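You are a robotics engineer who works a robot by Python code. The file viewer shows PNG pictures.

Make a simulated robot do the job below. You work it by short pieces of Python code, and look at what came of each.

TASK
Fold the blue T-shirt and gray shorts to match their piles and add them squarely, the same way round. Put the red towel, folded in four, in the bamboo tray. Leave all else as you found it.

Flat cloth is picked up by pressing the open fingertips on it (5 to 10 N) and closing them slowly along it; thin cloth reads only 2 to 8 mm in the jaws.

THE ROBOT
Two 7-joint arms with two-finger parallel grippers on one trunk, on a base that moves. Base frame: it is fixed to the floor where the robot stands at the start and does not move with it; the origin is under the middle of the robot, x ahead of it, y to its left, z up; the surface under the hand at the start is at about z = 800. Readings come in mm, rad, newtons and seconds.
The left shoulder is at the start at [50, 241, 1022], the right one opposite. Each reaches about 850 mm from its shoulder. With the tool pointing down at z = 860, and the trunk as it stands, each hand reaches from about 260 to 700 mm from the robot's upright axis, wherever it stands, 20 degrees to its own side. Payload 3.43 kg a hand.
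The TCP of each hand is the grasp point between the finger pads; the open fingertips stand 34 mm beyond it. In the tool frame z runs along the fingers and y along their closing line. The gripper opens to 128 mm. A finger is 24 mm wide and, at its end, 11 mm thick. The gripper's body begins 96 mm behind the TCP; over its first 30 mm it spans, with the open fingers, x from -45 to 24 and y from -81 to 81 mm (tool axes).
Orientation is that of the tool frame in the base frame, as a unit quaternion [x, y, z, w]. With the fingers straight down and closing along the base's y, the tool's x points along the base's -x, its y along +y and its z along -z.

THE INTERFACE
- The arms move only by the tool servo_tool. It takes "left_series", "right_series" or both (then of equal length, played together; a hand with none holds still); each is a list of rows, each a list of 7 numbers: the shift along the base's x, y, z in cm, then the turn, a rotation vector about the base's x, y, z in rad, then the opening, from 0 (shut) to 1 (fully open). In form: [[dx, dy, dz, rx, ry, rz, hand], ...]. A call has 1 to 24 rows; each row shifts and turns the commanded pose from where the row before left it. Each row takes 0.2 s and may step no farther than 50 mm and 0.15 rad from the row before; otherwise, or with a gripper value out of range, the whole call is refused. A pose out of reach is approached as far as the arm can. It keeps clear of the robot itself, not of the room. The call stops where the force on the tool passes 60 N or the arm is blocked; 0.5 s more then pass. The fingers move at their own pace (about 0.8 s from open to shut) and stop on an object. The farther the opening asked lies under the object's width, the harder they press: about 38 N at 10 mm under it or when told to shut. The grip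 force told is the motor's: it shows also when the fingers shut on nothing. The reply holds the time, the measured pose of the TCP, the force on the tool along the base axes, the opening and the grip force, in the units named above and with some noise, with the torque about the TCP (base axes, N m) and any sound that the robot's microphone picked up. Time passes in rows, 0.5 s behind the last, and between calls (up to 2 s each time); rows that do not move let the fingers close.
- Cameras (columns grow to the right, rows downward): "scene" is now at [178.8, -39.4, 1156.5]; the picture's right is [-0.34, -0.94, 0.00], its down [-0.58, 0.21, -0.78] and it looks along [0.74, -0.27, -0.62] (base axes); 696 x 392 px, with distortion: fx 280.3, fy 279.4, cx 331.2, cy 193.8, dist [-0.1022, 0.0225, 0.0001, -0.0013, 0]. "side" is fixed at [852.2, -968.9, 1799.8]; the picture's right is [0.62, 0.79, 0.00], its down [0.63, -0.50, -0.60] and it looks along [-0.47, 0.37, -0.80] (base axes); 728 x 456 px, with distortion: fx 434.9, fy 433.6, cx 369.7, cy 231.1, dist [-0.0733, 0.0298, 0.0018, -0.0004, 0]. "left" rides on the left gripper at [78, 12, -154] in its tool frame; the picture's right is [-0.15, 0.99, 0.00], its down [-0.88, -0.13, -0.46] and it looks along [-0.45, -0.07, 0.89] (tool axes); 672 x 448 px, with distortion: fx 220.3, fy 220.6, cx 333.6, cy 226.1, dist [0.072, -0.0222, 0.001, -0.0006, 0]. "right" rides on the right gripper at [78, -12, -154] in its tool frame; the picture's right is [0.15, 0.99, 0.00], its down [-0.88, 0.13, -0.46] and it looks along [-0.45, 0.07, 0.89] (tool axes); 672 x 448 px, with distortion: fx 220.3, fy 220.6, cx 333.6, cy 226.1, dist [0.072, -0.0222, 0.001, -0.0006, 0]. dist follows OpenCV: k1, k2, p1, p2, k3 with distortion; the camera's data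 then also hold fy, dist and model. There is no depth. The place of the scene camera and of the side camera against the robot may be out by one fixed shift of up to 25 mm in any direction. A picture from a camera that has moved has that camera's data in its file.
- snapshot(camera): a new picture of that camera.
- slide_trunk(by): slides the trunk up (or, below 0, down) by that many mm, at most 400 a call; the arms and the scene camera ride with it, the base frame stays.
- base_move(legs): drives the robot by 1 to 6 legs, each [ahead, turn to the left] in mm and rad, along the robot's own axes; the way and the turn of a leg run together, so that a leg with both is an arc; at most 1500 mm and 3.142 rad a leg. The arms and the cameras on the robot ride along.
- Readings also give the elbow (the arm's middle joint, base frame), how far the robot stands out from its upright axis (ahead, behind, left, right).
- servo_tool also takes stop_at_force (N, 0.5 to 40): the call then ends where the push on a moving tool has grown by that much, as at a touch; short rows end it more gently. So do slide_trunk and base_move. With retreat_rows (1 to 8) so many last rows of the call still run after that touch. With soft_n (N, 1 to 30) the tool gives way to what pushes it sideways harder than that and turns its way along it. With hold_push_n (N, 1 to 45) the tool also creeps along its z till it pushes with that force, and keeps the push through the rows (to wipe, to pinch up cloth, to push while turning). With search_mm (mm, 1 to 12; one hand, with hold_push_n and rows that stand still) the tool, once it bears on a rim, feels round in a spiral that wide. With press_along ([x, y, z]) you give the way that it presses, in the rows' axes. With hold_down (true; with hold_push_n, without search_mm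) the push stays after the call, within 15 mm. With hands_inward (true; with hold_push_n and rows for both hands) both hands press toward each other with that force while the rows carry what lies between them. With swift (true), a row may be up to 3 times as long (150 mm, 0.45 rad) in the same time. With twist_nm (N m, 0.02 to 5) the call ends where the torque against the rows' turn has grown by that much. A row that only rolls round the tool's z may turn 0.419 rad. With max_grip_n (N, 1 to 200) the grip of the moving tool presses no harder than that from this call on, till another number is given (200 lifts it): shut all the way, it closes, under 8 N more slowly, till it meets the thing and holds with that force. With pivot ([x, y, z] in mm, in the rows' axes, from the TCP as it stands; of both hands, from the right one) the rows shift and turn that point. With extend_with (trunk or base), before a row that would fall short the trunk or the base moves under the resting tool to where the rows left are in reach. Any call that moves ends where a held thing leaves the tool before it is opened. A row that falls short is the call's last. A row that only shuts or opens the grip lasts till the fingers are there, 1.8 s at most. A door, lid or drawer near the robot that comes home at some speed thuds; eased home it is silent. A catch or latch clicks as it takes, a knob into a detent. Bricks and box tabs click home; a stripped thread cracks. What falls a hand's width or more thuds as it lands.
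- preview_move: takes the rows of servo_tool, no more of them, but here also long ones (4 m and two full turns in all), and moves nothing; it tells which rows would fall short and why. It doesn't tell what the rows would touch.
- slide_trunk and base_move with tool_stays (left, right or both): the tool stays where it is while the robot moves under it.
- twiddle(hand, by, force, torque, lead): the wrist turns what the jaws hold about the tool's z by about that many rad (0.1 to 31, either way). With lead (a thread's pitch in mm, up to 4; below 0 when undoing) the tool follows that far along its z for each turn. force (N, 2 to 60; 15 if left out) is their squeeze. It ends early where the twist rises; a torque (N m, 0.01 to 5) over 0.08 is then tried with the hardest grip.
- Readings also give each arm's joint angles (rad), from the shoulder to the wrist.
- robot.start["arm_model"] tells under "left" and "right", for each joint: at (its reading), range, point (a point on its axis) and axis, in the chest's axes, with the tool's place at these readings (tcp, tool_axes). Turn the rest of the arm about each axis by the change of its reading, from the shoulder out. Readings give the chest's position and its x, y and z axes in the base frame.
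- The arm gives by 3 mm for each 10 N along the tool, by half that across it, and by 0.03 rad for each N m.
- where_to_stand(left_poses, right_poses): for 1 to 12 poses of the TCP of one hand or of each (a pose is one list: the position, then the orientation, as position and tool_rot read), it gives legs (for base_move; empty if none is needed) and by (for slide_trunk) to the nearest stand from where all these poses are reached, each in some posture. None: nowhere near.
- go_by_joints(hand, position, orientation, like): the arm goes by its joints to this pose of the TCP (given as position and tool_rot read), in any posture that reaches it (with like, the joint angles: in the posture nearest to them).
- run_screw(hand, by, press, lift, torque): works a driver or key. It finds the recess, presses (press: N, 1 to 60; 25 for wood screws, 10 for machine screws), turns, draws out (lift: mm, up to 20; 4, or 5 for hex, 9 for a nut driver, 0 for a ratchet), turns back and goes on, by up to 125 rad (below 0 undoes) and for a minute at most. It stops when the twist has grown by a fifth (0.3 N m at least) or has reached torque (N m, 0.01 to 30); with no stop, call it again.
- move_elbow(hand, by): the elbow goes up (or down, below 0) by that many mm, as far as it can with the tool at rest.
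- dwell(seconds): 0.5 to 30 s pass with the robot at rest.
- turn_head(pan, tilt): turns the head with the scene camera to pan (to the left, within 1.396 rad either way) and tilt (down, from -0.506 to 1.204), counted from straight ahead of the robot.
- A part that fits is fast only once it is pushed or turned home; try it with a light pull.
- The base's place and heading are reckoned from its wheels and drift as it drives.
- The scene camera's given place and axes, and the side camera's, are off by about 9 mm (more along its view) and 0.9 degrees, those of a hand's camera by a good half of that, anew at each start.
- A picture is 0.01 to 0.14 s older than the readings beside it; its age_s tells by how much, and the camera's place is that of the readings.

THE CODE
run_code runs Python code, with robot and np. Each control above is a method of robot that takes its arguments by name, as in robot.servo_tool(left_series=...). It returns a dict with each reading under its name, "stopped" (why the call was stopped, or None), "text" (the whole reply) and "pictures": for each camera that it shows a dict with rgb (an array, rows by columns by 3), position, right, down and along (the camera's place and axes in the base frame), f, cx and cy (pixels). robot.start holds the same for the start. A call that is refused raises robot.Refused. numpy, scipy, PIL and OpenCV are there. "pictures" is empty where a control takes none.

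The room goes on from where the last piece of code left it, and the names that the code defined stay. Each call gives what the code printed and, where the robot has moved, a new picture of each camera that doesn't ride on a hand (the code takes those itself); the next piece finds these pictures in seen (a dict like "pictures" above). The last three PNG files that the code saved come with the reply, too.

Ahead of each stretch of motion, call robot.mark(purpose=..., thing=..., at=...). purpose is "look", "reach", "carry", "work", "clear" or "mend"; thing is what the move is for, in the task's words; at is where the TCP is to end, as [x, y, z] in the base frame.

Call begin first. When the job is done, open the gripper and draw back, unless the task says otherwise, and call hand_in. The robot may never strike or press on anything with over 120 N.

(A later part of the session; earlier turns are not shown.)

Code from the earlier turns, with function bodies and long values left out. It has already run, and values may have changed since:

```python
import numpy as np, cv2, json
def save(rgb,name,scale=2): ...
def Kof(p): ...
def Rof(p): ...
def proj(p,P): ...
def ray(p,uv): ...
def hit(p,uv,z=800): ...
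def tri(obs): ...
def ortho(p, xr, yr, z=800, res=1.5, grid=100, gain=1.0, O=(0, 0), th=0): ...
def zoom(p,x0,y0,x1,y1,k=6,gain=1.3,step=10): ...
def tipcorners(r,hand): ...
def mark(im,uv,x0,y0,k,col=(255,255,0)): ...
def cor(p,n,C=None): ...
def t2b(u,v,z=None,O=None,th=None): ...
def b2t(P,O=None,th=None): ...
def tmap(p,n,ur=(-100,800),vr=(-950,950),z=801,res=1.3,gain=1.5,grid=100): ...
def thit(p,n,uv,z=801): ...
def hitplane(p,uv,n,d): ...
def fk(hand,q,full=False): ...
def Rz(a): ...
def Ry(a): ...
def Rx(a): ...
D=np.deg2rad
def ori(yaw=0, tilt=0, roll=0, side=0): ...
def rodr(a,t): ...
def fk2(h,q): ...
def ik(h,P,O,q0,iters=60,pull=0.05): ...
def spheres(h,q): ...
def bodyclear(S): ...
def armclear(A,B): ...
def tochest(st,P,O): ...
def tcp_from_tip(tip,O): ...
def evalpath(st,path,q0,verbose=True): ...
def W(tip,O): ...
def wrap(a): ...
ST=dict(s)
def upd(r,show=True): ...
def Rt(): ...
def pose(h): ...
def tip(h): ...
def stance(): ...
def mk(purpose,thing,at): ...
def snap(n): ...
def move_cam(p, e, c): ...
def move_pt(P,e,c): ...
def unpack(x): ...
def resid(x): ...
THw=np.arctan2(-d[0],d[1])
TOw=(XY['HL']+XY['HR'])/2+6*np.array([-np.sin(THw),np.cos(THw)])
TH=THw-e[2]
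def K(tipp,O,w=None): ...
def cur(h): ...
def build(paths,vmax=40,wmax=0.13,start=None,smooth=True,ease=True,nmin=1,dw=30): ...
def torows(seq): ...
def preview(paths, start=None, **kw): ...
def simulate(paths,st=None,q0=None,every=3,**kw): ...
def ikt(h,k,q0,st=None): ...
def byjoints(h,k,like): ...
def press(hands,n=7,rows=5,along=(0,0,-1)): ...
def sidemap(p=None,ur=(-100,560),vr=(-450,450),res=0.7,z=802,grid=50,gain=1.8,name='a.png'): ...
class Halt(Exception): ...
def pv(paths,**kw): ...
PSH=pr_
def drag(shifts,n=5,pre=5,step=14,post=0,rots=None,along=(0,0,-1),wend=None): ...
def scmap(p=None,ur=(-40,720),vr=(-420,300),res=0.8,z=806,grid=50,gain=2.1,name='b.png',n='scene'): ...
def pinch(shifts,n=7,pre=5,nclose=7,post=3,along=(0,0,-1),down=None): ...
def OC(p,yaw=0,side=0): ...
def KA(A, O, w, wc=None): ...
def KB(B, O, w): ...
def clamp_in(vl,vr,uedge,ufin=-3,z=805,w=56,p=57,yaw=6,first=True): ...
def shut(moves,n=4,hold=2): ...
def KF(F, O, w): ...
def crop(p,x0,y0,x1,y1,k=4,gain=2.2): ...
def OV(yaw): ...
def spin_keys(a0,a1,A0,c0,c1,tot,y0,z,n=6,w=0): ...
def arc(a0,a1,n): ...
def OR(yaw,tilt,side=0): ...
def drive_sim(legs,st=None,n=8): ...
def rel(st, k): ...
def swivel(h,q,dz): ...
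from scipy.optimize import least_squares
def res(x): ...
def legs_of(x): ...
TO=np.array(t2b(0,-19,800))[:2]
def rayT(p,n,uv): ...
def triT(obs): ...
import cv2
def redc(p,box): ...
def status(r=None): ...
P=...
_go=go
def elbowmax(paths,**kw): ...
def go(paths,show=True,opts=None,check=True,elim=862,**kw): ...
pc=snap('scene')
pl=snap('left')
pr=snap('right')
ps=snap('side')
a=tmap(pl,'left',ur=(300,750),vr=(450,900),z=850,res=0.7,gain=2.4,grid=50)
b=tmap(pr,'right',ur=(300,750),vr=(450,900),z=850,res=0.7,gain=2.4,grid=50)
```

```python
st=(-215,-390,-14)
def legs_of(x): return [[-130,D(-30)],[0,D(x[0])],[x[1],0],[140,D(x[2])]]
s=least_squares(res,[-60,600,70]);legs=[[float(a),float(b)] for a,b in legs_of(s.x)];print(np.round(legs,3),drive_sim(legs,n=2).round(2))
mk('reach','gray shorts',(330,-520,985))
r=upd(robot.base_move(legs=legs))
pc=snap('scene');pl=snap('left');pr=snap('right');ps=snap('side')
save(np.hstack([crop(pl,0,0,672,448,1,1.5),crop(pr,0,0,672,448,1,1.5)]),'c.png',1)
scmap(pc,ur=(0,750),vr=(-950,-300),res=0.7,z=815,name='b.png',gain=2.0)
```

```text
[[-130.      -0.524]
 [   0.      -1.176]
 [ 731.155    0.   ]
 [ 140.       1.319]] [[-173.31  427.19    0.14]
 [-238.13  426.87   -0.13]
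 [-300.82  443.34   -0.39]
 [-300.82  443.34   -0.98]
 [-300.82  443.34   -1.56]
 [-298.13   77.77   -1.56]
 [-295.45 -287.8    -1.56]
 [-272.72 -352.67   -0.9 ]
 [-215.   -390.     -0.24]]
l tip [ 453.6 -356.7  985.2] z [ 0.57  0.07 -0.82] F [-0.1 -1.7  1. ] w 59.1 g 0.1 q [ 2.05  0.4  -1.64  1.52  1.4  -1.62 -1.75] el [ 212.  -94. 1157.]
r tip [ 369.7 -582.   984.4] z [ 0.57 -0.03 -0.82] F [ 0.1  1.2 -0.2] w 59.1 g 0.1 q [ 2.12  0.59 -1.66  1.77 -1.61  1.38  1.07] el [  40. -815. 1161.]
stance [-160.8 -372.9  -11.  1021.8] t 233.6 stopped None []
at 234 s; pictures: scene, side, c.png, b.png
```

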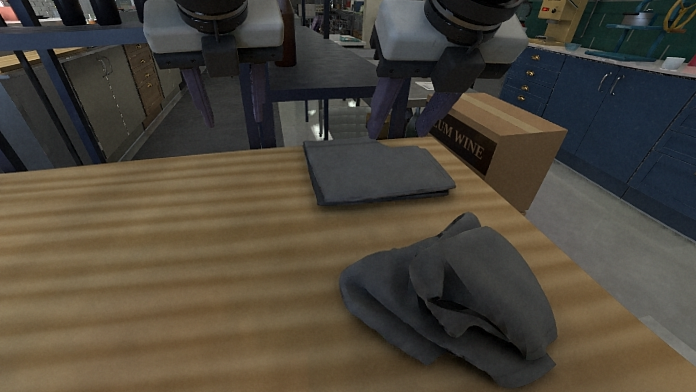

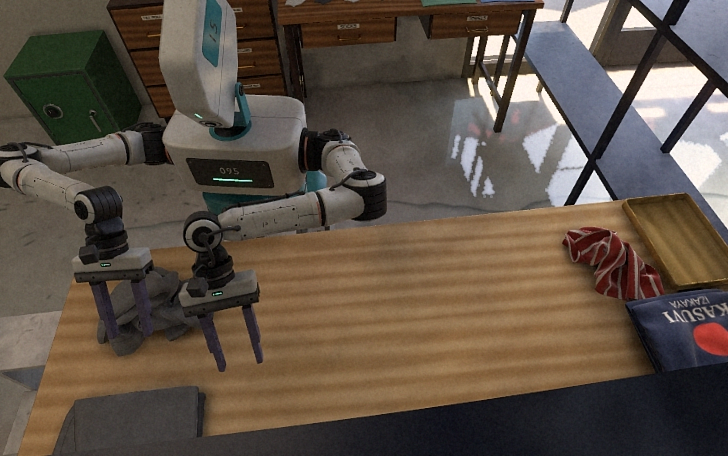

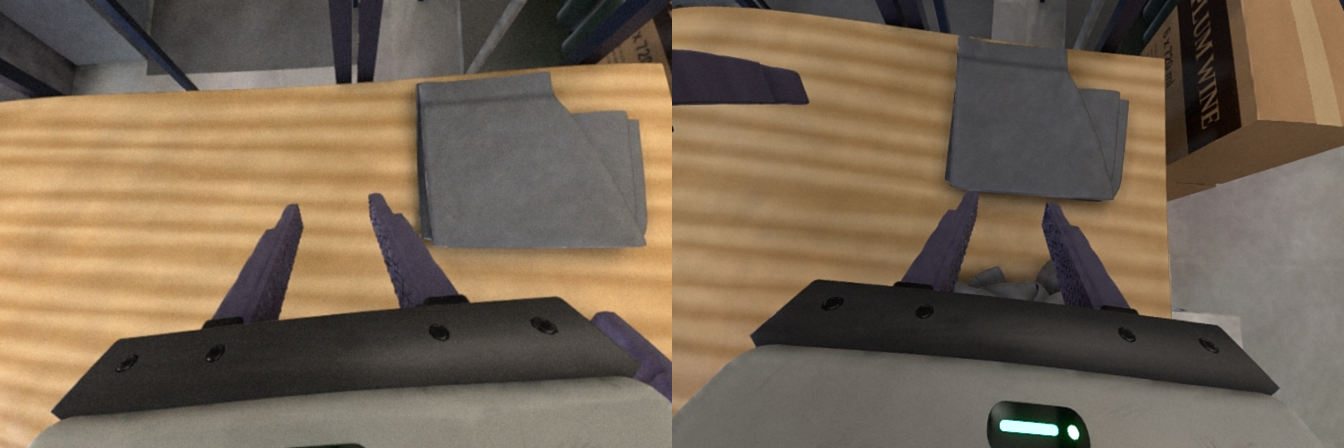

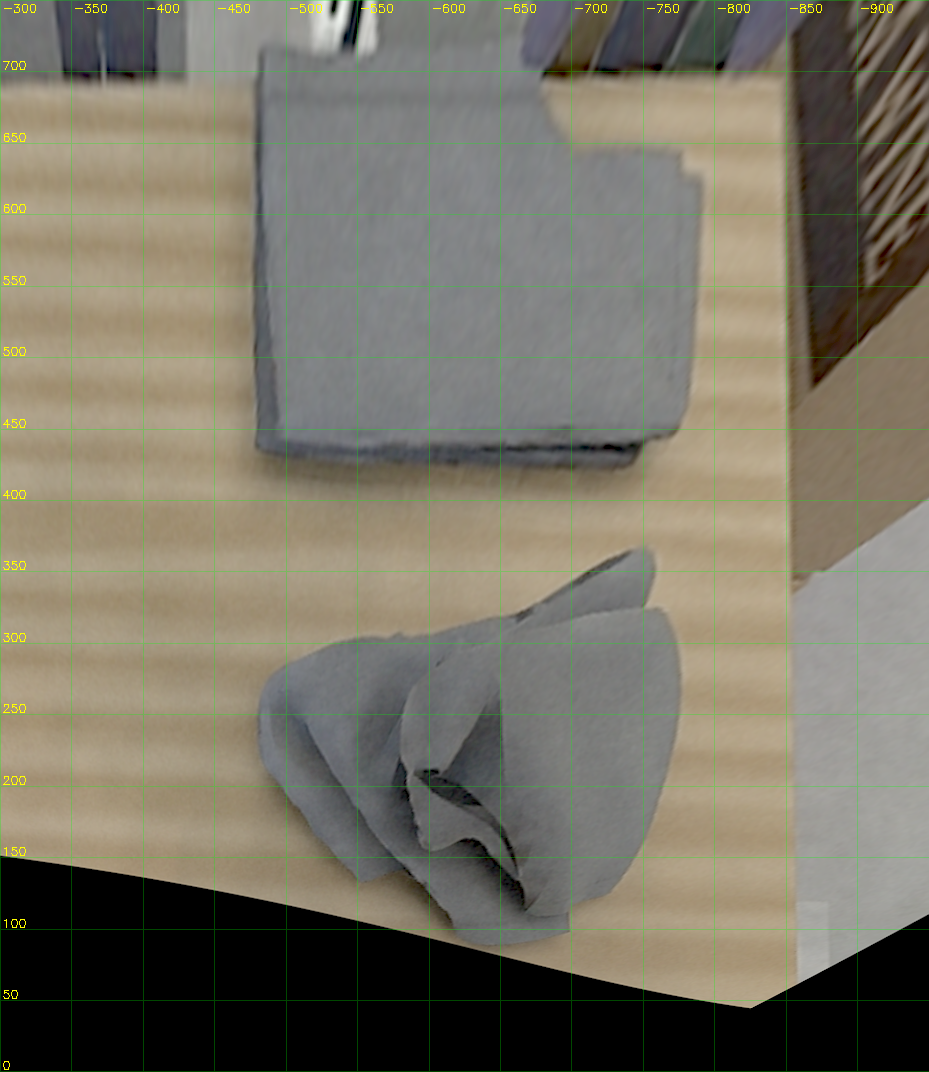

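```python
def edgepts(p,n,side,rng,est,half=70,z=800.5):
    # table edge points: orange -> not orange
    O,th=(TOw,THw) if n=='side' else (TO,TH);c=cor(p,n);out=[]
    im=cv2.GaussianBlur(p['rgb'].astype(np.float32),(0,0),0.7)
    for s in np.linspace(rng[0],rng[1],12):
        t=np.linspace(-half,half,281);sg={'far':1,'near':-1,'left':1,'right':-1}[side]
        U,V=(est+sg*t,np.full_like(t,s)) if side in('far','near') else (np.full_like(t,s),est+sg*t)
        Pb=np.array([np.ravel(t2b(u,v,z,O,th)) for u,v in zip(U,V)]);uv=np.array(proj(c,Pb)).reshape(-1,2).astype(np.float32)
        H,W_=im.shape[:2]
        if (uv<0).any() or (uv[:,0]>W_-1).any() or (uv[:,1]>H-1).any(): continue
        col=cv2.remap(im,uv[None,:,0],uv[None,:,1],cv2.INTER_LINEAR)[0];f=col[:,0]-col[:,2];ref=np.median(f[:30])
        if ref<25: continue
        i=np.argmax(f<0.55*ref)
        if i>30: out.append((U[i],V[i]))
    return np.array(out)
for p,n,s,rng,e,hf in[(pl,'left','far',(-380,100),710,50),(pr,'right','far',(-420,-150),710,50),(pr,'right','right',(250,340),-870,40),(pc,'scene','far',(-420,100),715,60),(pc,'scene','right',(80,330),-870,40),(pr,'right','right',(360,690),-870,35),(ps,'side','right',(20,480),-890,40)]:
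    E=edgepts(p,n,s,rng,e,hf);print(n,s,E.round().tolist())
save(crop(pc,330,200,570,392,5,2.0),'a.png',1)
```

```text
left far [[723.0, -380.0], [725.0, -336.0], [724.0, -293.0], [724.0, -249.0], [723.0, -205.0], [723.0, -162.0], [723.0, -118.0], [723.0, -75.0], [722.0, -31.0], [721.0, 13.0], [721.0, 56.0], [721.0, 100.0]]
right far [[729.0, -420.0], [728.0, -395.0], [727.0, -371.0], [728.0, -346.0], [728.0, -322.0], [728.0, -297.0], [727.0, -273.0], [727.0, -248.0]]
right right [[250.0, -877.0], [258.0, -877.0], [266.0, -876.0], [275.0, -876.0], [283.0, -876.0], [291.0, -876.0], [299.0, -877.0], [307.0, -877.0], [315.0, -876.0], [324.0, -876.0], [332.0, -876.0], [340.0, -876.0]]
scene far [[719.0, -420.0], [719.0, -373.0], [720.0, -325.0], [718.0, -278.0], [719.0, -231.0], [718.0, -184.0], [720.0, -136.0], [719.0, -89.0], [718.0, -42.0], [718.0, 5.0], [714.0, 53.0], [715.0, 100.0]]
scene right [[103.0, -877.0], [125.0, -877.0], [148.0, -877.0], [171.0, -876.0], [194.0, -876.0], [216.0, -875.0], [239.0, -875.0], [262.0, -875.0], [285.0, -874.0], [307.0, -874.0], [330.0, -873.0]]
right right [[360.0, -876.0], [390.0, -876.0], [420.0, -875.0], [450.0, -876.0], [540.0, -876.0], [570.0, -876.0], [600.0, -876.0], [630.0, -875.0], [660.0, -875.0], [690.0, -874.0]]
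side right [[104.0, -902.0], [145.0, -901.0], [187.0, -902.0], [229.0, -902.0], [271.0, -902.0], [313.0, -901.0], [355.0, -899.0], [396.0, -900.0], [438.0, -901.0], [480.0, -901.0]]
at 234 s; pictures: a.png
```

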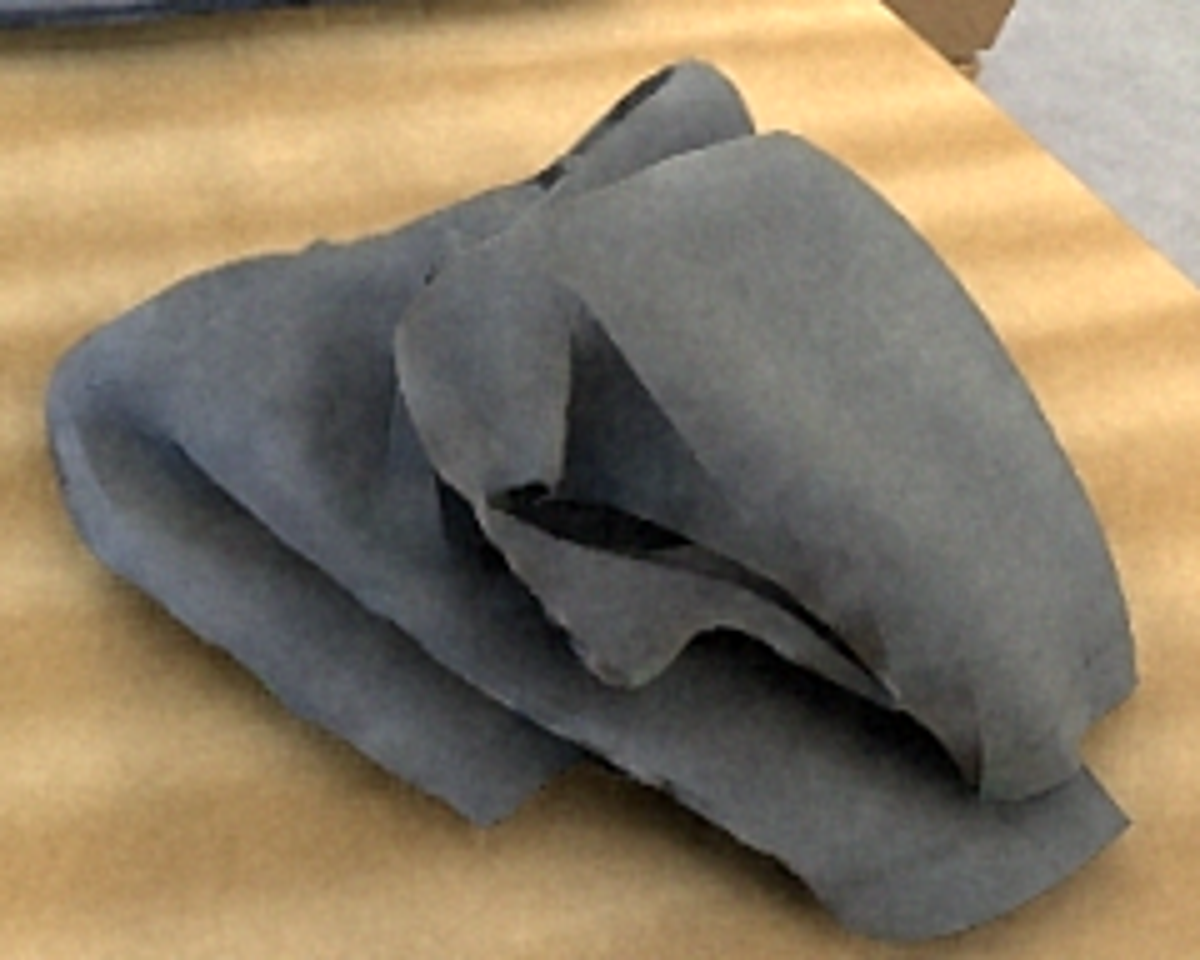

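```python
def refit(uv_seen,uv_true,dth=0):
    global TO,TH
    Pb=np.ravel(t2b(uv_seen[0],uv_seen[1],800))[:2];TH=TH+D(dth);TO=Pb-Rz(TH)[:2,:2]@np.array(uv_true,float)
refit((725,-875),(700,-900),0.3);status()
mk('reach','gray shorts',(110,-680,945))
P={'left':[K((185,-470,950),OR(-50,28),60)],'right':[K((110,-690,950),OR(-8,22),60)]}
simulate(P,every=2);pv(P)
```

```text
l tip [ 431.3 -380.3  985.2] z [ 0.57  0.07 -0.82] F [-0.2 -1.7  1. ] w 59.1 g 0.1 q [ 2.05  0.4  -1.64  1.52  1.4  -1.62 -1.75] el [ 191. -116. 1157.]
r tip [ 346.2 -605.1  984.4] z [ 0.57 -0.03 -0.82] F [ 0.1  1.2 -0.2] w 59.1 g 0.1 q [ 2.12  0.59 -1.66  1.77 -1.61  1.38  1.07] el [  15. -836. 1161.]
stance [-183.1 -393.3  -11.3 1021.8] t 233.6 stopped None []
0 l e=0/0.00 q=[ 2.1  0.4 -1.7  1.5  1.4 -1.6 -1.8] el=[ 188. -116. 1158.] body=134 | r e=0/0.00 q=[ 2.1  0.6 -1.7  1.8 -1.6  1.4  1.1] el=[  15. -837. 1160.] body=156 arms=68
2 l e=0/0.00 q=[ 2.1  0.5 -1.6  1.7  1.5 -1.6 -1.8] el=[ 183.  -97. 1160.] body=142 | r e=0/0.00 q=[ 2.1  0.7 -1.6  1.9 -1.6  1.4  1.1] el=[  -7. -859. 1157.] body=163 arms=73
4 l e=0/0.00 q=[ 2.1  0.5 -1.6  1.9  1.5 -1.5 -1.9] el=[ 178.  -81. 1160.] body=124 | r e=0/0.00 q=[ 2.2  0.8 -1.6  2.1 -1.5  1.5  1.2] el=[ -40. -885. 1150.] body=142 arms=85
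6 l e=0/0.00 q=[ 2.1  0.5 -1.5  2.   1.6 -1.5 -2. ] el=[ 177.  -76. 1158.] body=85 | r e=0/0.00 q=[ 2.2  1.  -1.6  2.2 -1.4  1.6  1.2] el=[ -77. -908. 1139.] body=129 arms=102
8 l e=0/0.00 q=[ 2.1  0.5 -1.4  2.1  1.7 -1.4 -2.1] el=[ 181.  -81. 1155.] body=52 | r e=0/0.00 q=[ 2.3  1.1 -1.5  2.4 -1.3  1.7  1.2] el=[-116. -926. 1122.] body=119 arms=121
9 l e=0/0.00 q=[ 2.   0.5 -1.4  2.1  1.7 -1.4 -2.1] el=[ 182.  -85. 1154.] body=45 | r e=0/0.00 q=[ 2.3  1.1 -1.5  2.4 -1.2  1.7  1.2] el=[-126. -930. 1116.] body=111 arms=125
9 every row is in reach
at 234 s; pictures: scene, side
```

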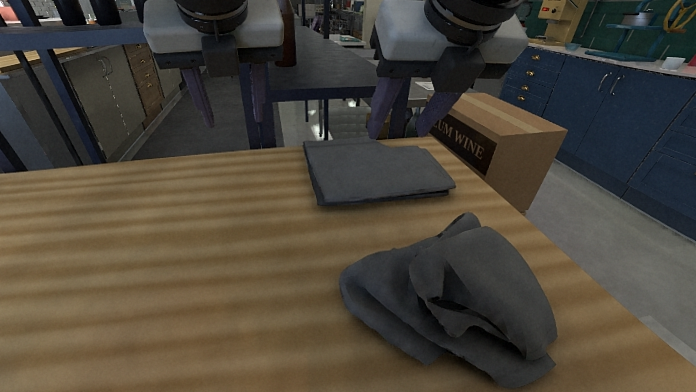

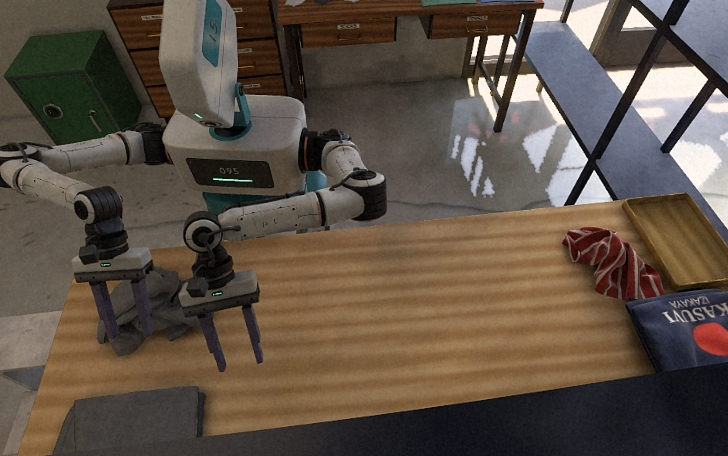

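```python
P={'left':[K((190,-475,935),OR(-50,22),60)],'right':[K((105,-700,925),OR(-8,8),60)]}
go(P)
pl=snap('left');pr=snap('right')
save(crop(pl,130,0,560,300,3,1.9),'a.png',1)
save(crop(pr,120,0,550,300,3,1.9),'b.png',1)
```

```text
rows 9
l tip [ 190.5 -475.   934.8] z [ 0.24 -0.28 -0.93] F [-0.5  0.2 -0.9] w 59.1 g 0.1 q [ 1.97  0.43 -1.4   2.04  1.73 -1.49 -2.14] el [ 198. -111. 1140.]
r tip [ 105.2 -700.5  925.2] z [ 0.14 -0.02 -0.99] F [-0.6  0.9 -0.1] w 59.1 g 0.2 q [ 2.21  1.1  -1.63  2.22 -1.15  1.74  1.09] el [-107. -926. 1116.]
stance [-183.  -393.3  -11.3 1022.7] t 236.0 stopped None []
at 236 s; pictures: scene, side, a.png, b.png
```

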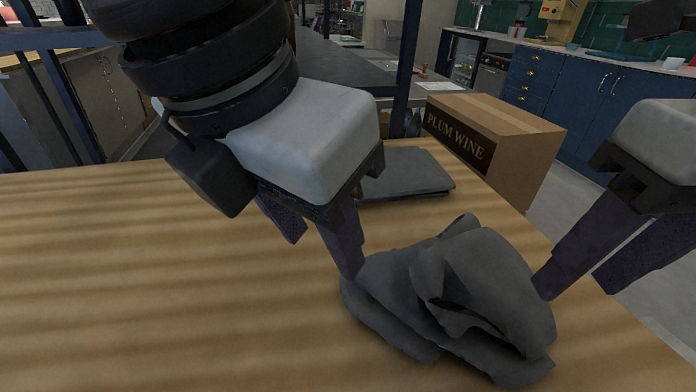

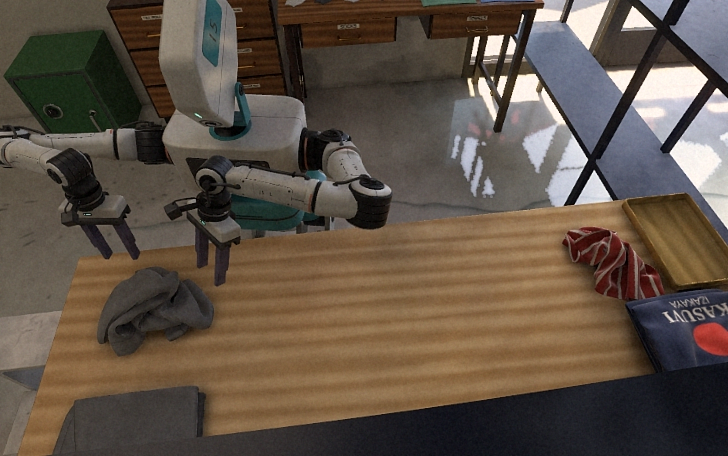

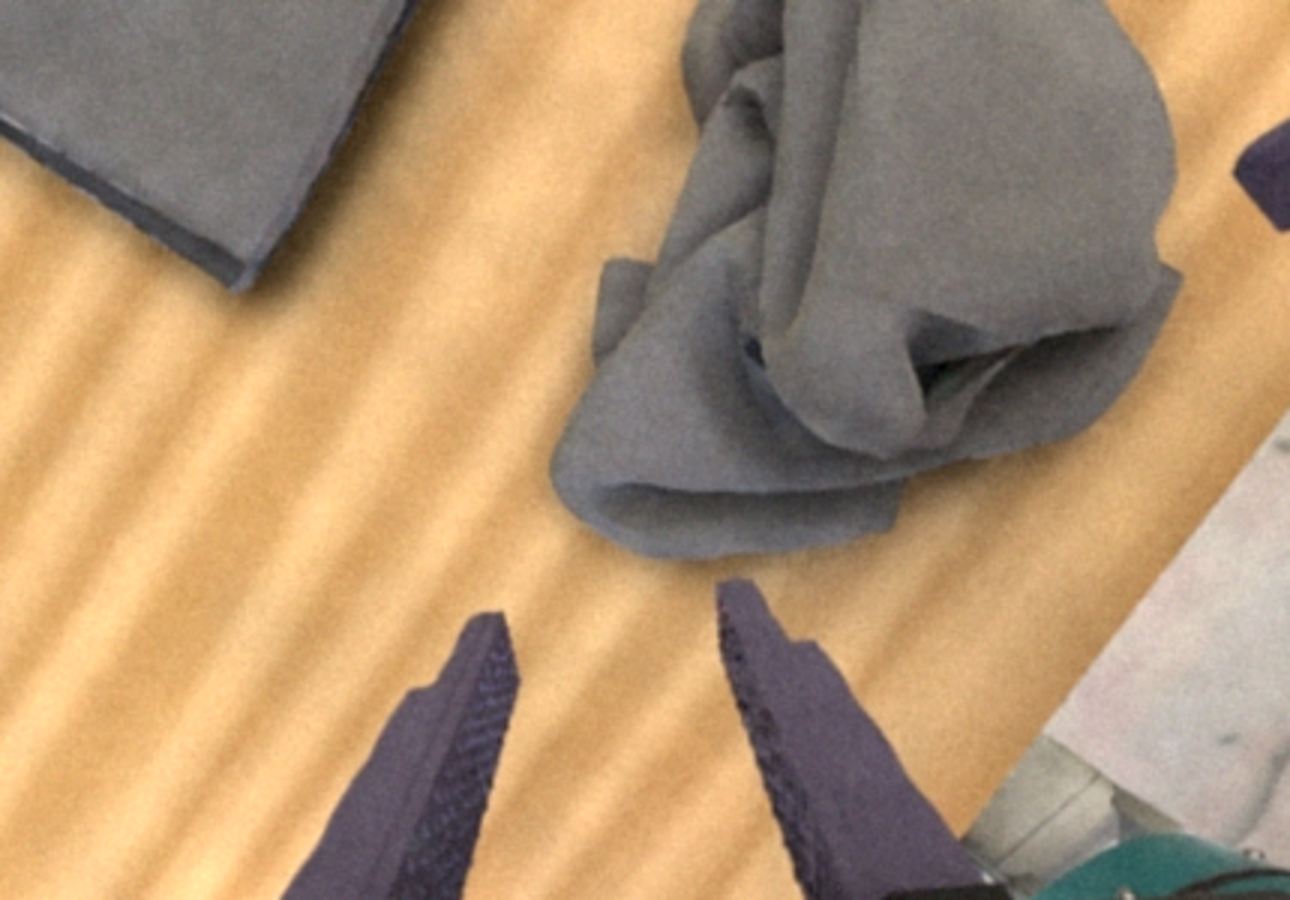

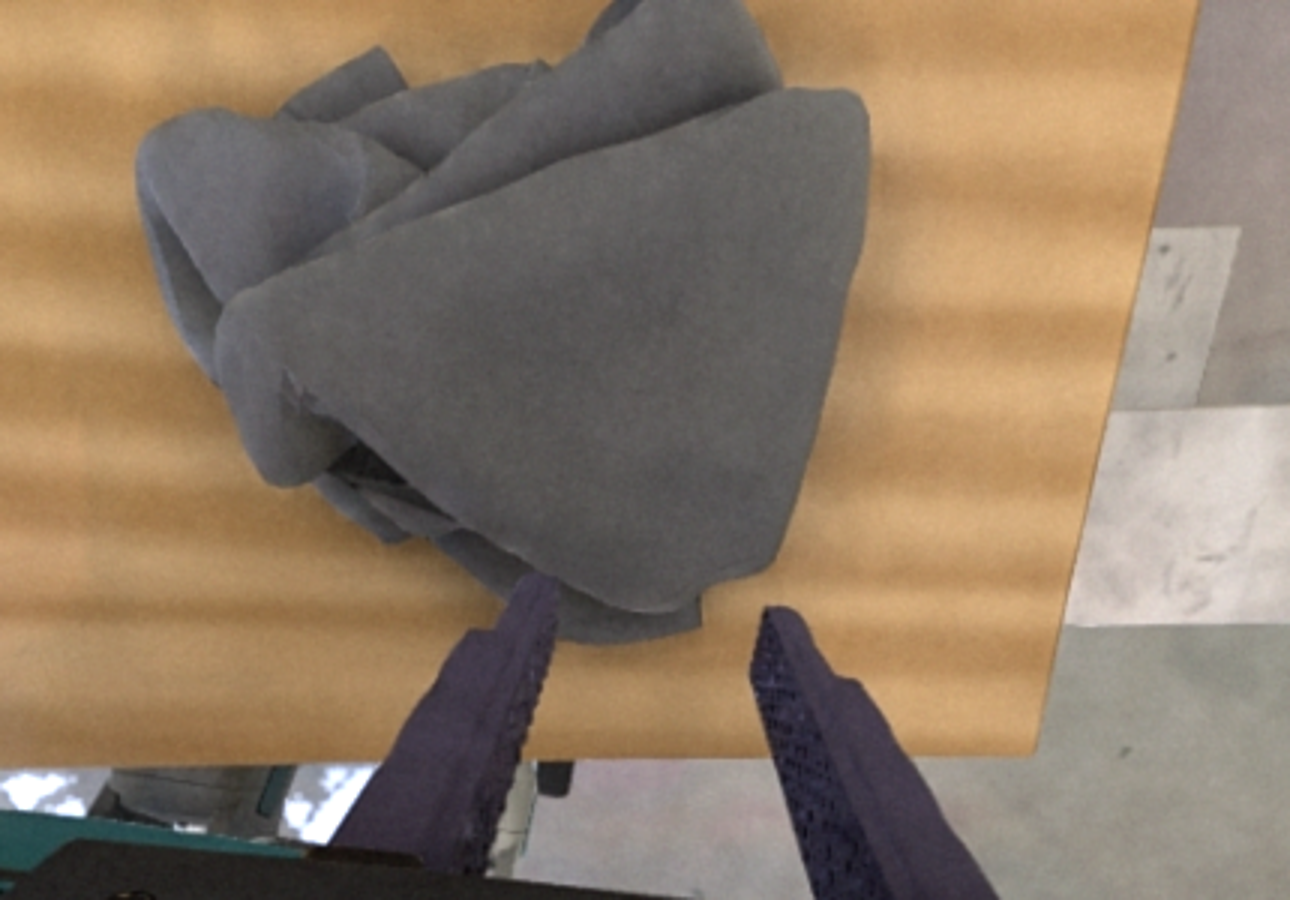

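```python
def avg(n,k=8):
    ps_=[snap(n) for i in range(k)];p=dict(ps_[0]);p['rgb']=np.mean([q['rgb'].astype(np.float32) for q in ps_],0);return p
def enh(p,x0,y0,x1,y1,k=4,s=4,g=5,base=0.9):
    im=p['rgb'][y0:y1,x0:x1].astype(np.float32);L=np.log(im.mean(2)+4);L=cv2.resize(L,None,fx=k,fy=k,interpolation=cv2.INTER_CUBIC)
    lo=cv2.GaussianBlur(L,(0,0),s*k);d=np.clip((L-lo)*g,-0.5,0.5)+base*(lo-np.median(lo))
    return np.clip(np.repeat((128+150*d)[...,None],3,2),0,255).astype(np.uint8)
pl=avg('left');pr=avg('right');pc=avg('scene')
save(enh(pl,300,0,540,200,5),'a.png',1);save(enh(pr,155,0,425,225,5),'b.png',1);save(enh(pc,330,200,570,392,5),'c.png',1)
```

```text
at 236 s; pictures: a.png, b.png, c.png
```

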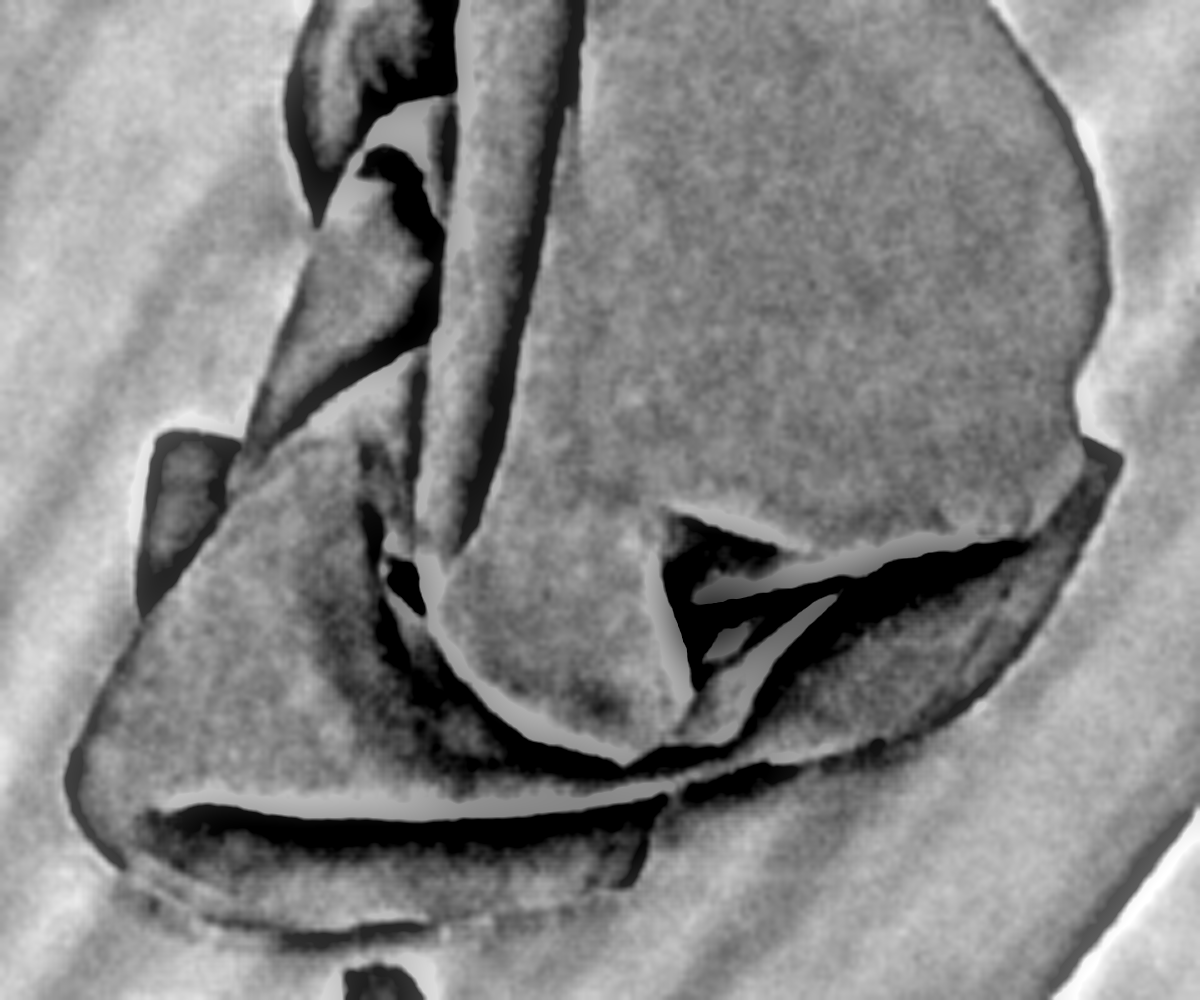

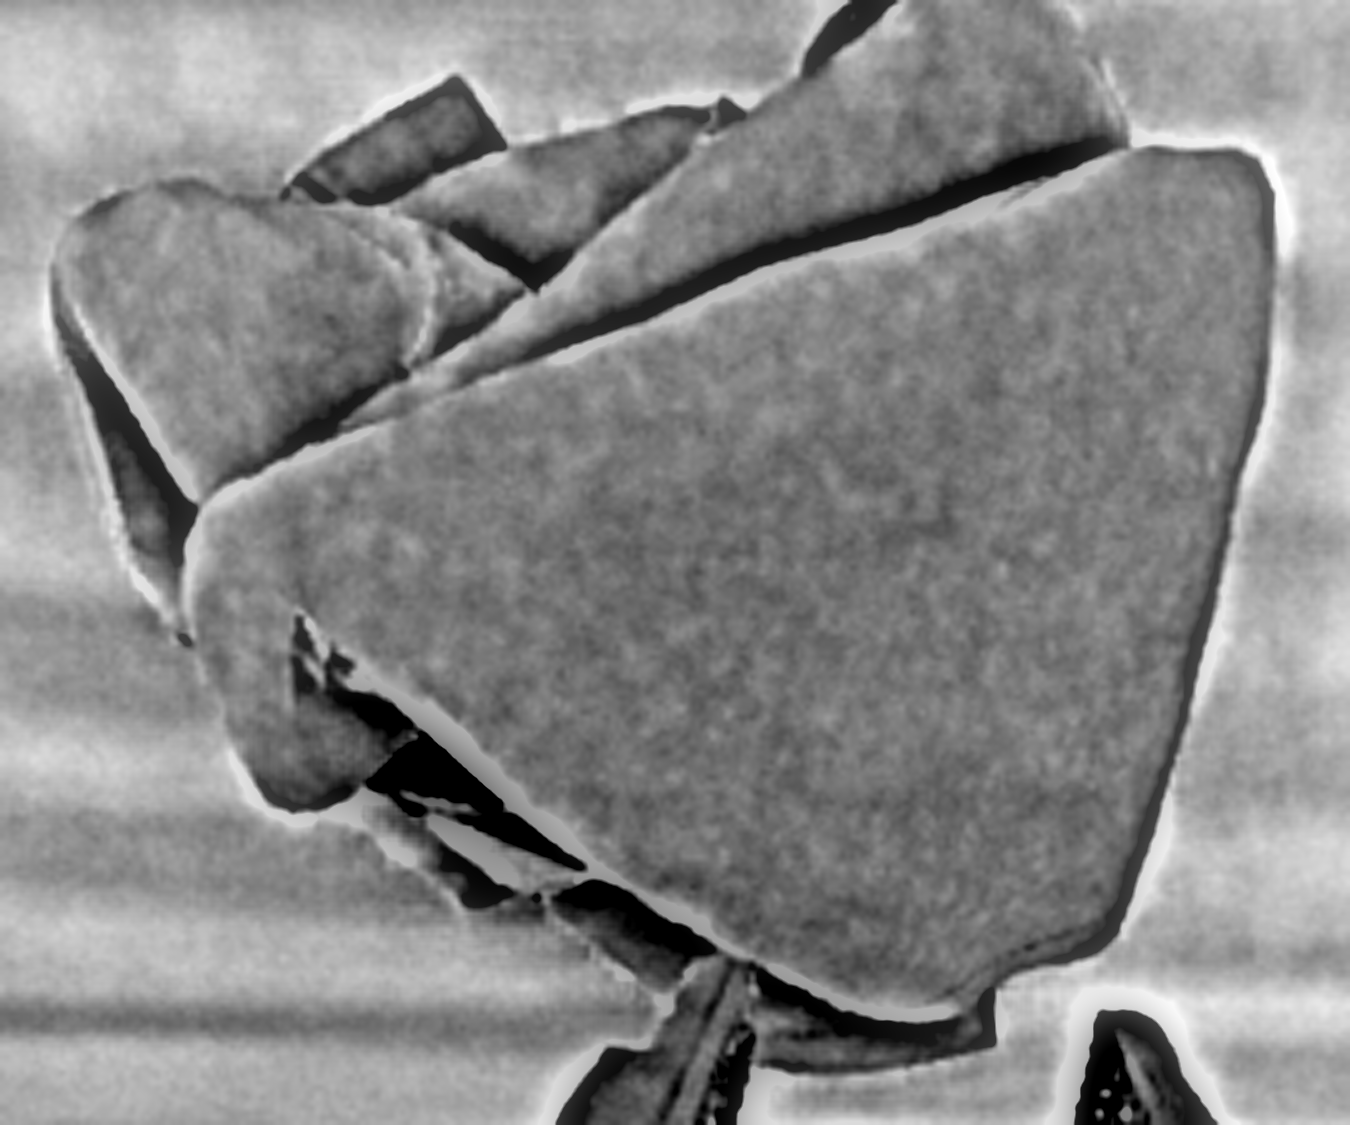

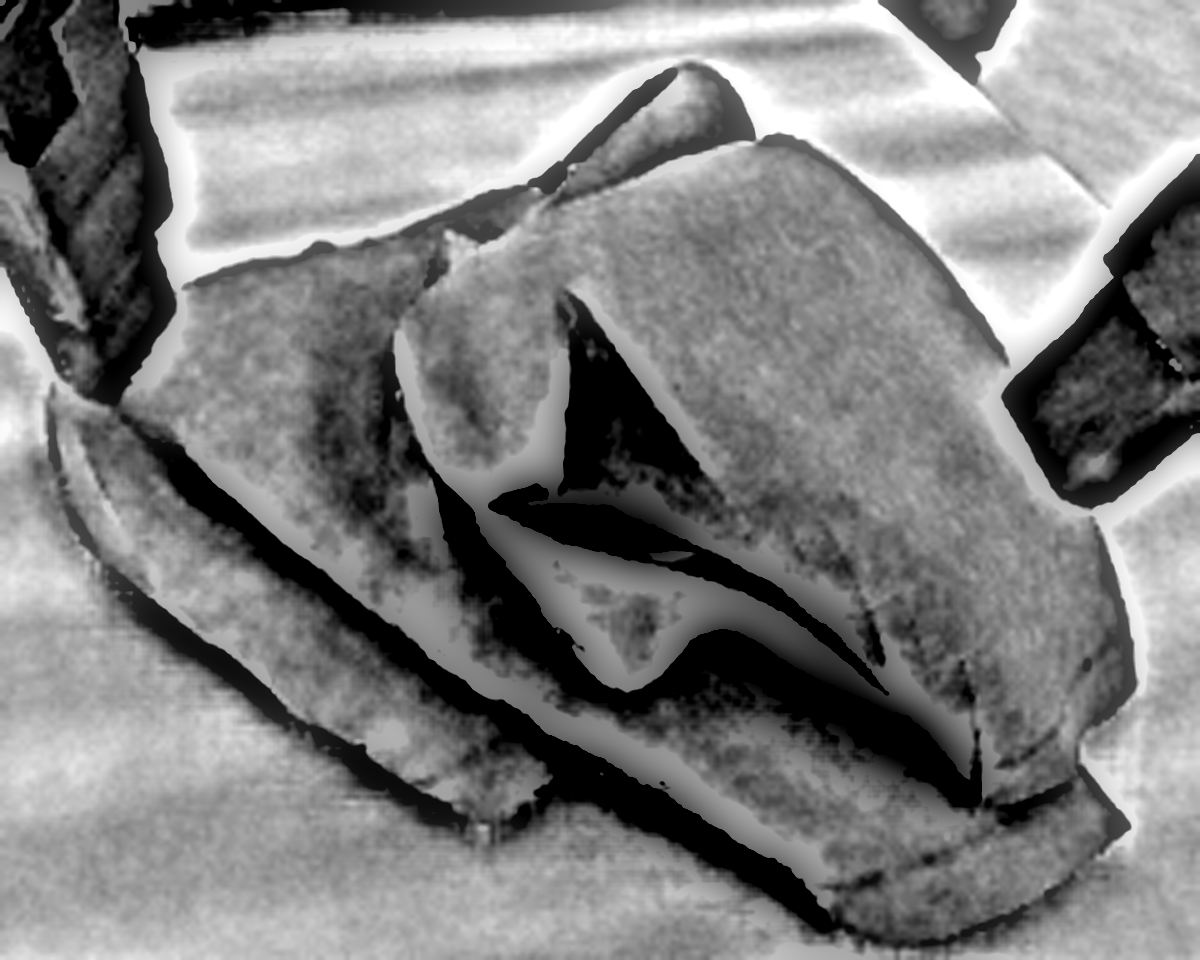

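```python
ps=avg('side')
print('near sharp',triT([(pc,'scene',(555.6,364.6)),(pl,'left',(524,91.6)),(pr,'right',(353.6,208.6))]))
print('far corner',triT([(pl,'left',(331.6,86)),(pr,'right',(246,14.6))]))
print('H1',triT([(pc,'scene',(426.6,364.6)),(pl,'left',(426,177)),(pr,'right',(248,181))]))
print('A hem',triT([(pc,'scene',(557,337)),(pr,'right',(377,187))]))
print('W1 round',thit(pc,'scene',[(495.5,383.5),(506,387.5),(495,377.5),(542,359.5)],z=812).round())
a=tmap(pr,'right',ur=(30,330),vr=(-800,-490),z=806,res=0.33,gain=1.9,grid=20)
save(a,'a.png',1)
b=tmap(pl,'left',ur=(30,330),vr=(-800,-490),z=806,res=0.33,gain=1.9,grid=20)
save(b,'b.png',1)
save(np.hstack([crop(pc,480,335,570,392,7,2.2),crop(ps,140,297,230,354,7,2.0)]),'c.png',1)
```

```text
near sharp (array([  74.4, -724.3,  809.2]), [1.0, 2.4, 1.5])
far corner (array([ 286.1, -604.6,  813.6]), [1.2, 1.2])
H1 (array([ 112.9, -577.6,  805.7]), [1.2, 2.4, 1.6])
A hem (array([ 104.7, -758.6,  803.2]), [0.8, 0.8])
W1 round [[  75. -641.  812.]
 [  69. -650.  812.]
 [  81. -644.  812.]
 [  84. -711.  812.]]
at 236 s; pictures: a.png, b.png, c.png
```

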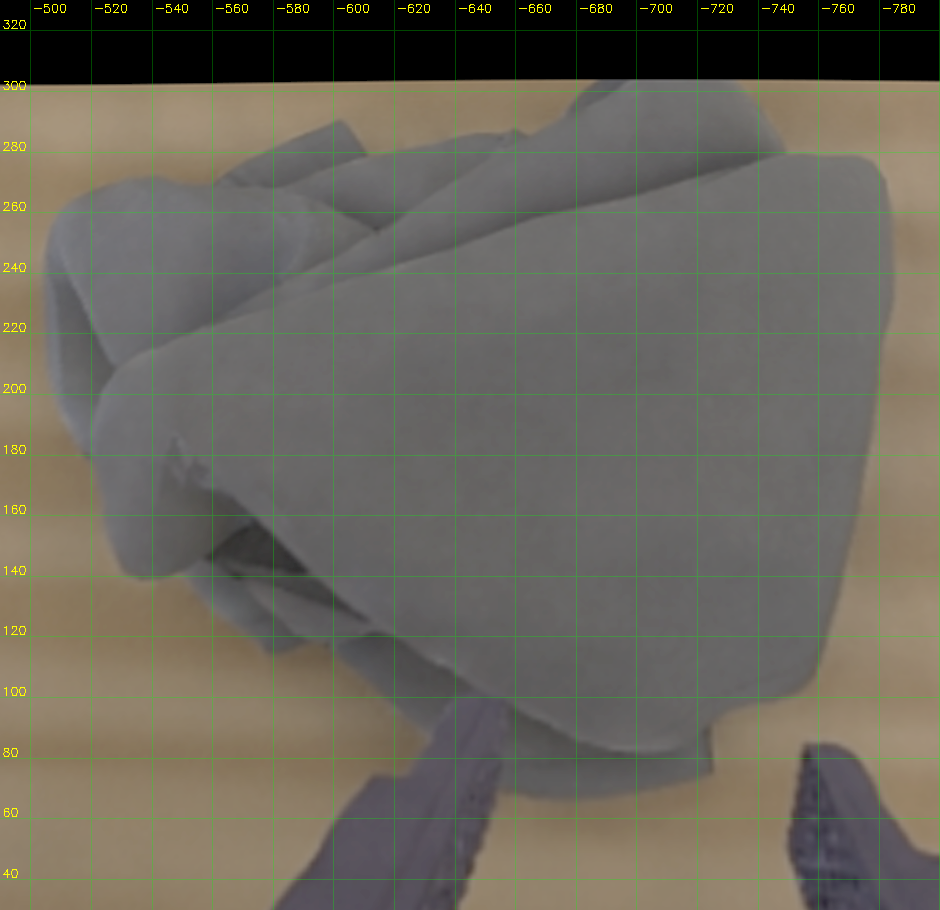

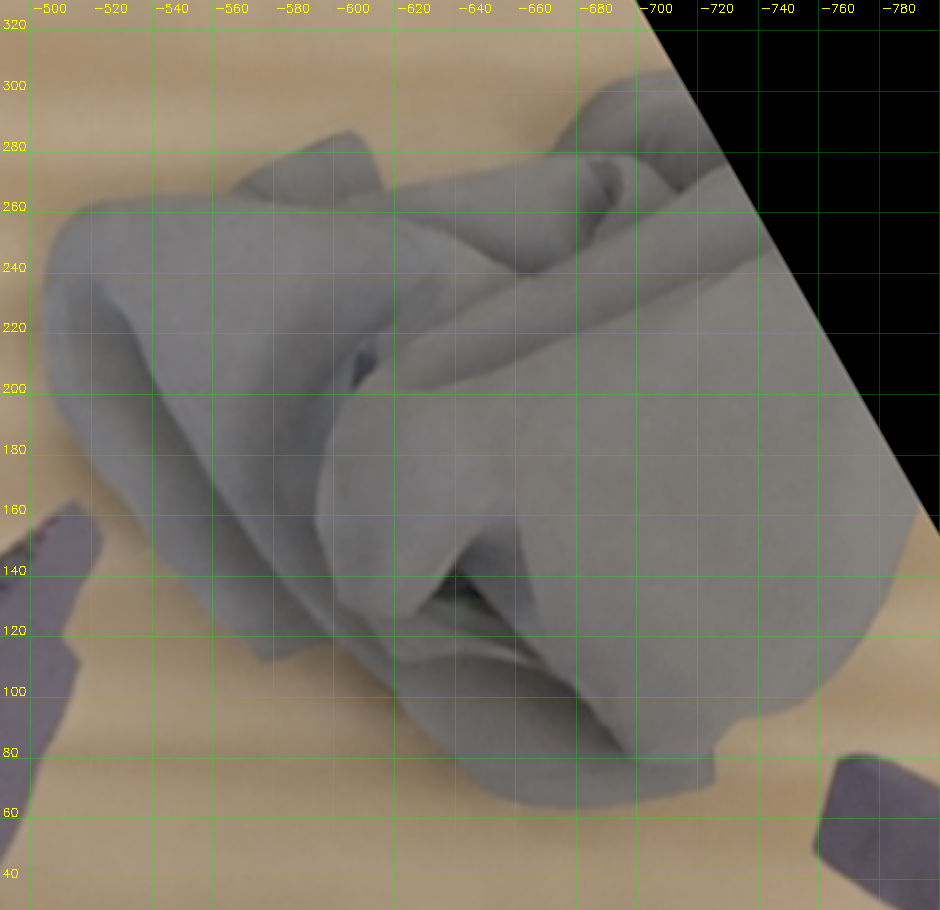

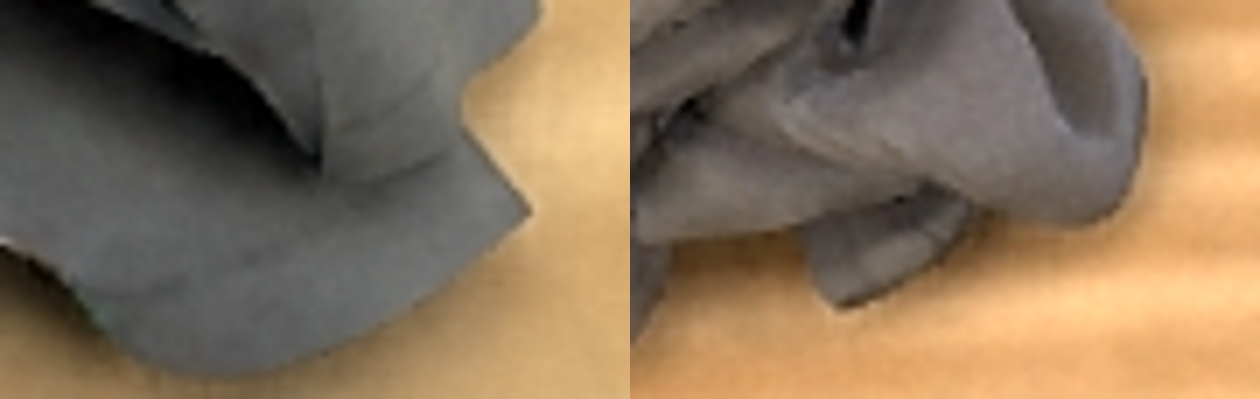

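```python
mk('reach','gray shorts',(134,-755,803))
P={'right':[K((128,-752,885),OC(0,-30),40),K((134,-756,845),OC(0,-14),38),K((134,-756,807),OC(0,-14),38)],
   'left':[K((235,-505,930),OR(-20,14),45),K((262,-535,915),OR(5,8),36),K((272,-555,905),OR(20,6),34)]}
simulate(P,every=3)
go(P,vmax=32,show=False)
r=pinch({'right':(0,0)},n=7,pre=5,nclose=6,post=3)
pr=snap('right');pl=snap('left')
save(np.hstack([crop(pl,136,20,536,330,2,1.8),crop(pr,136,20,536,330,2,1.8)]),'c.png',1)
```

```text
0 l e=0/0.00 q=[ 2.   0.4 -1.4  2.   1.7 -1.5 -2.1] el=[ 195. -110. 1140.] body=63 | r e=0/0.00 q=[ 2.2  1.1 -1.6  2.2 -1.1  1.7  1.1] el=[-108. -927. 1116.] body=145 arms=121
3 l e=0/0.00 q=[ 2.   0.4 -1.4  2.   1.8 -1.5 -2. ] el=[ 193. -124. 1151.] body=69 | r e=0/0.00 q=[ 2.2  1.1 -1.6  2.2 -1.2  1.8  0.7] el=[-113. -931. 1104.] body=159 arms=133
6 l e=0/0.00 q=[ 2.   0.3 -1.5  1.9  1.8 -1.5 -1.9] el=[ 191. -147. 1160.] body=85 | r e=0/0.00 q=[ 2.1  1.2 -1.6  2.1 -1.2  1.8  0.2] el=[-112. -934. 1095.] body=179 arms=141
9 l e=0/0.00 q=[ 2.1  0.2 -1.5  1.7  1.8 -1.6 -1.8] el=[ 189. -174. 1166.] body=108 | r e=0/0.00 q=[ 2.1  1.1 -1.7  2.  -1.2  1.8 -0.2] el=[-106. -933. 1090.] body=199 arms=98
12 l e=0/0.00 q=[ 2.   0.1 -1.6  1.5  1.9 -1.6 -1.7] el=[ 186. -216. 1163.] body=91 | r e=0/0.00 q=[ 2.   1.1 -1.7  2.  -1.3  1.7 -0.5] el=[-103. -934. 1081.] body=215 arms=64
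15 l e=0/0.00 q=[ 2.  -0.1 -1.7  1.2  1.9 -1.6 -1.4] el=[ 180. -265. 1148.] body=71 | r e=0/0.00 q=[ 1.9  1.2 -1.7  2.1 -1.4  1.6 -0.6] el=[-104. -938. 1065.] body=217 arms=73
16 l e=0/0.00 q=[ 2.  -0.1 -1.7  1.1  1.9 -1.7 -1.4] el=[ 179. -273. 1145.] body=68 | r e=0/0.00 q=[ 1.9  1.2 -1.7  2.1 -1.4  1.6 -0.6] el=[-105. -938. 1061.] body=218 arms=79
l tip [ 271.9 -554.2  905.2] z [ 0.1   0.03 -0.99] F [-1.  -0.  -0.7] w 33.9 g 0.0 q [ 1.96 -0.1  -1.62  1.12  1.86 -1.68 -1.38] el [ 184. -271. 1138.]
r tip [ 134.6 -755.2  805.7] z [ 0.01  0.   -1.  ] F [-1.5 -0.3  6.9] w 4.5 g 10.5 q [ 1.85  1.18 -1.71  2.1  -1.42  1.62 -0.61] el [-105. -938. 1057.]
stance [-183.  -393.3  -11.3 1021.2] t 249.0 stopped None []
at 249 s; pictures: scene, side, c.png
```

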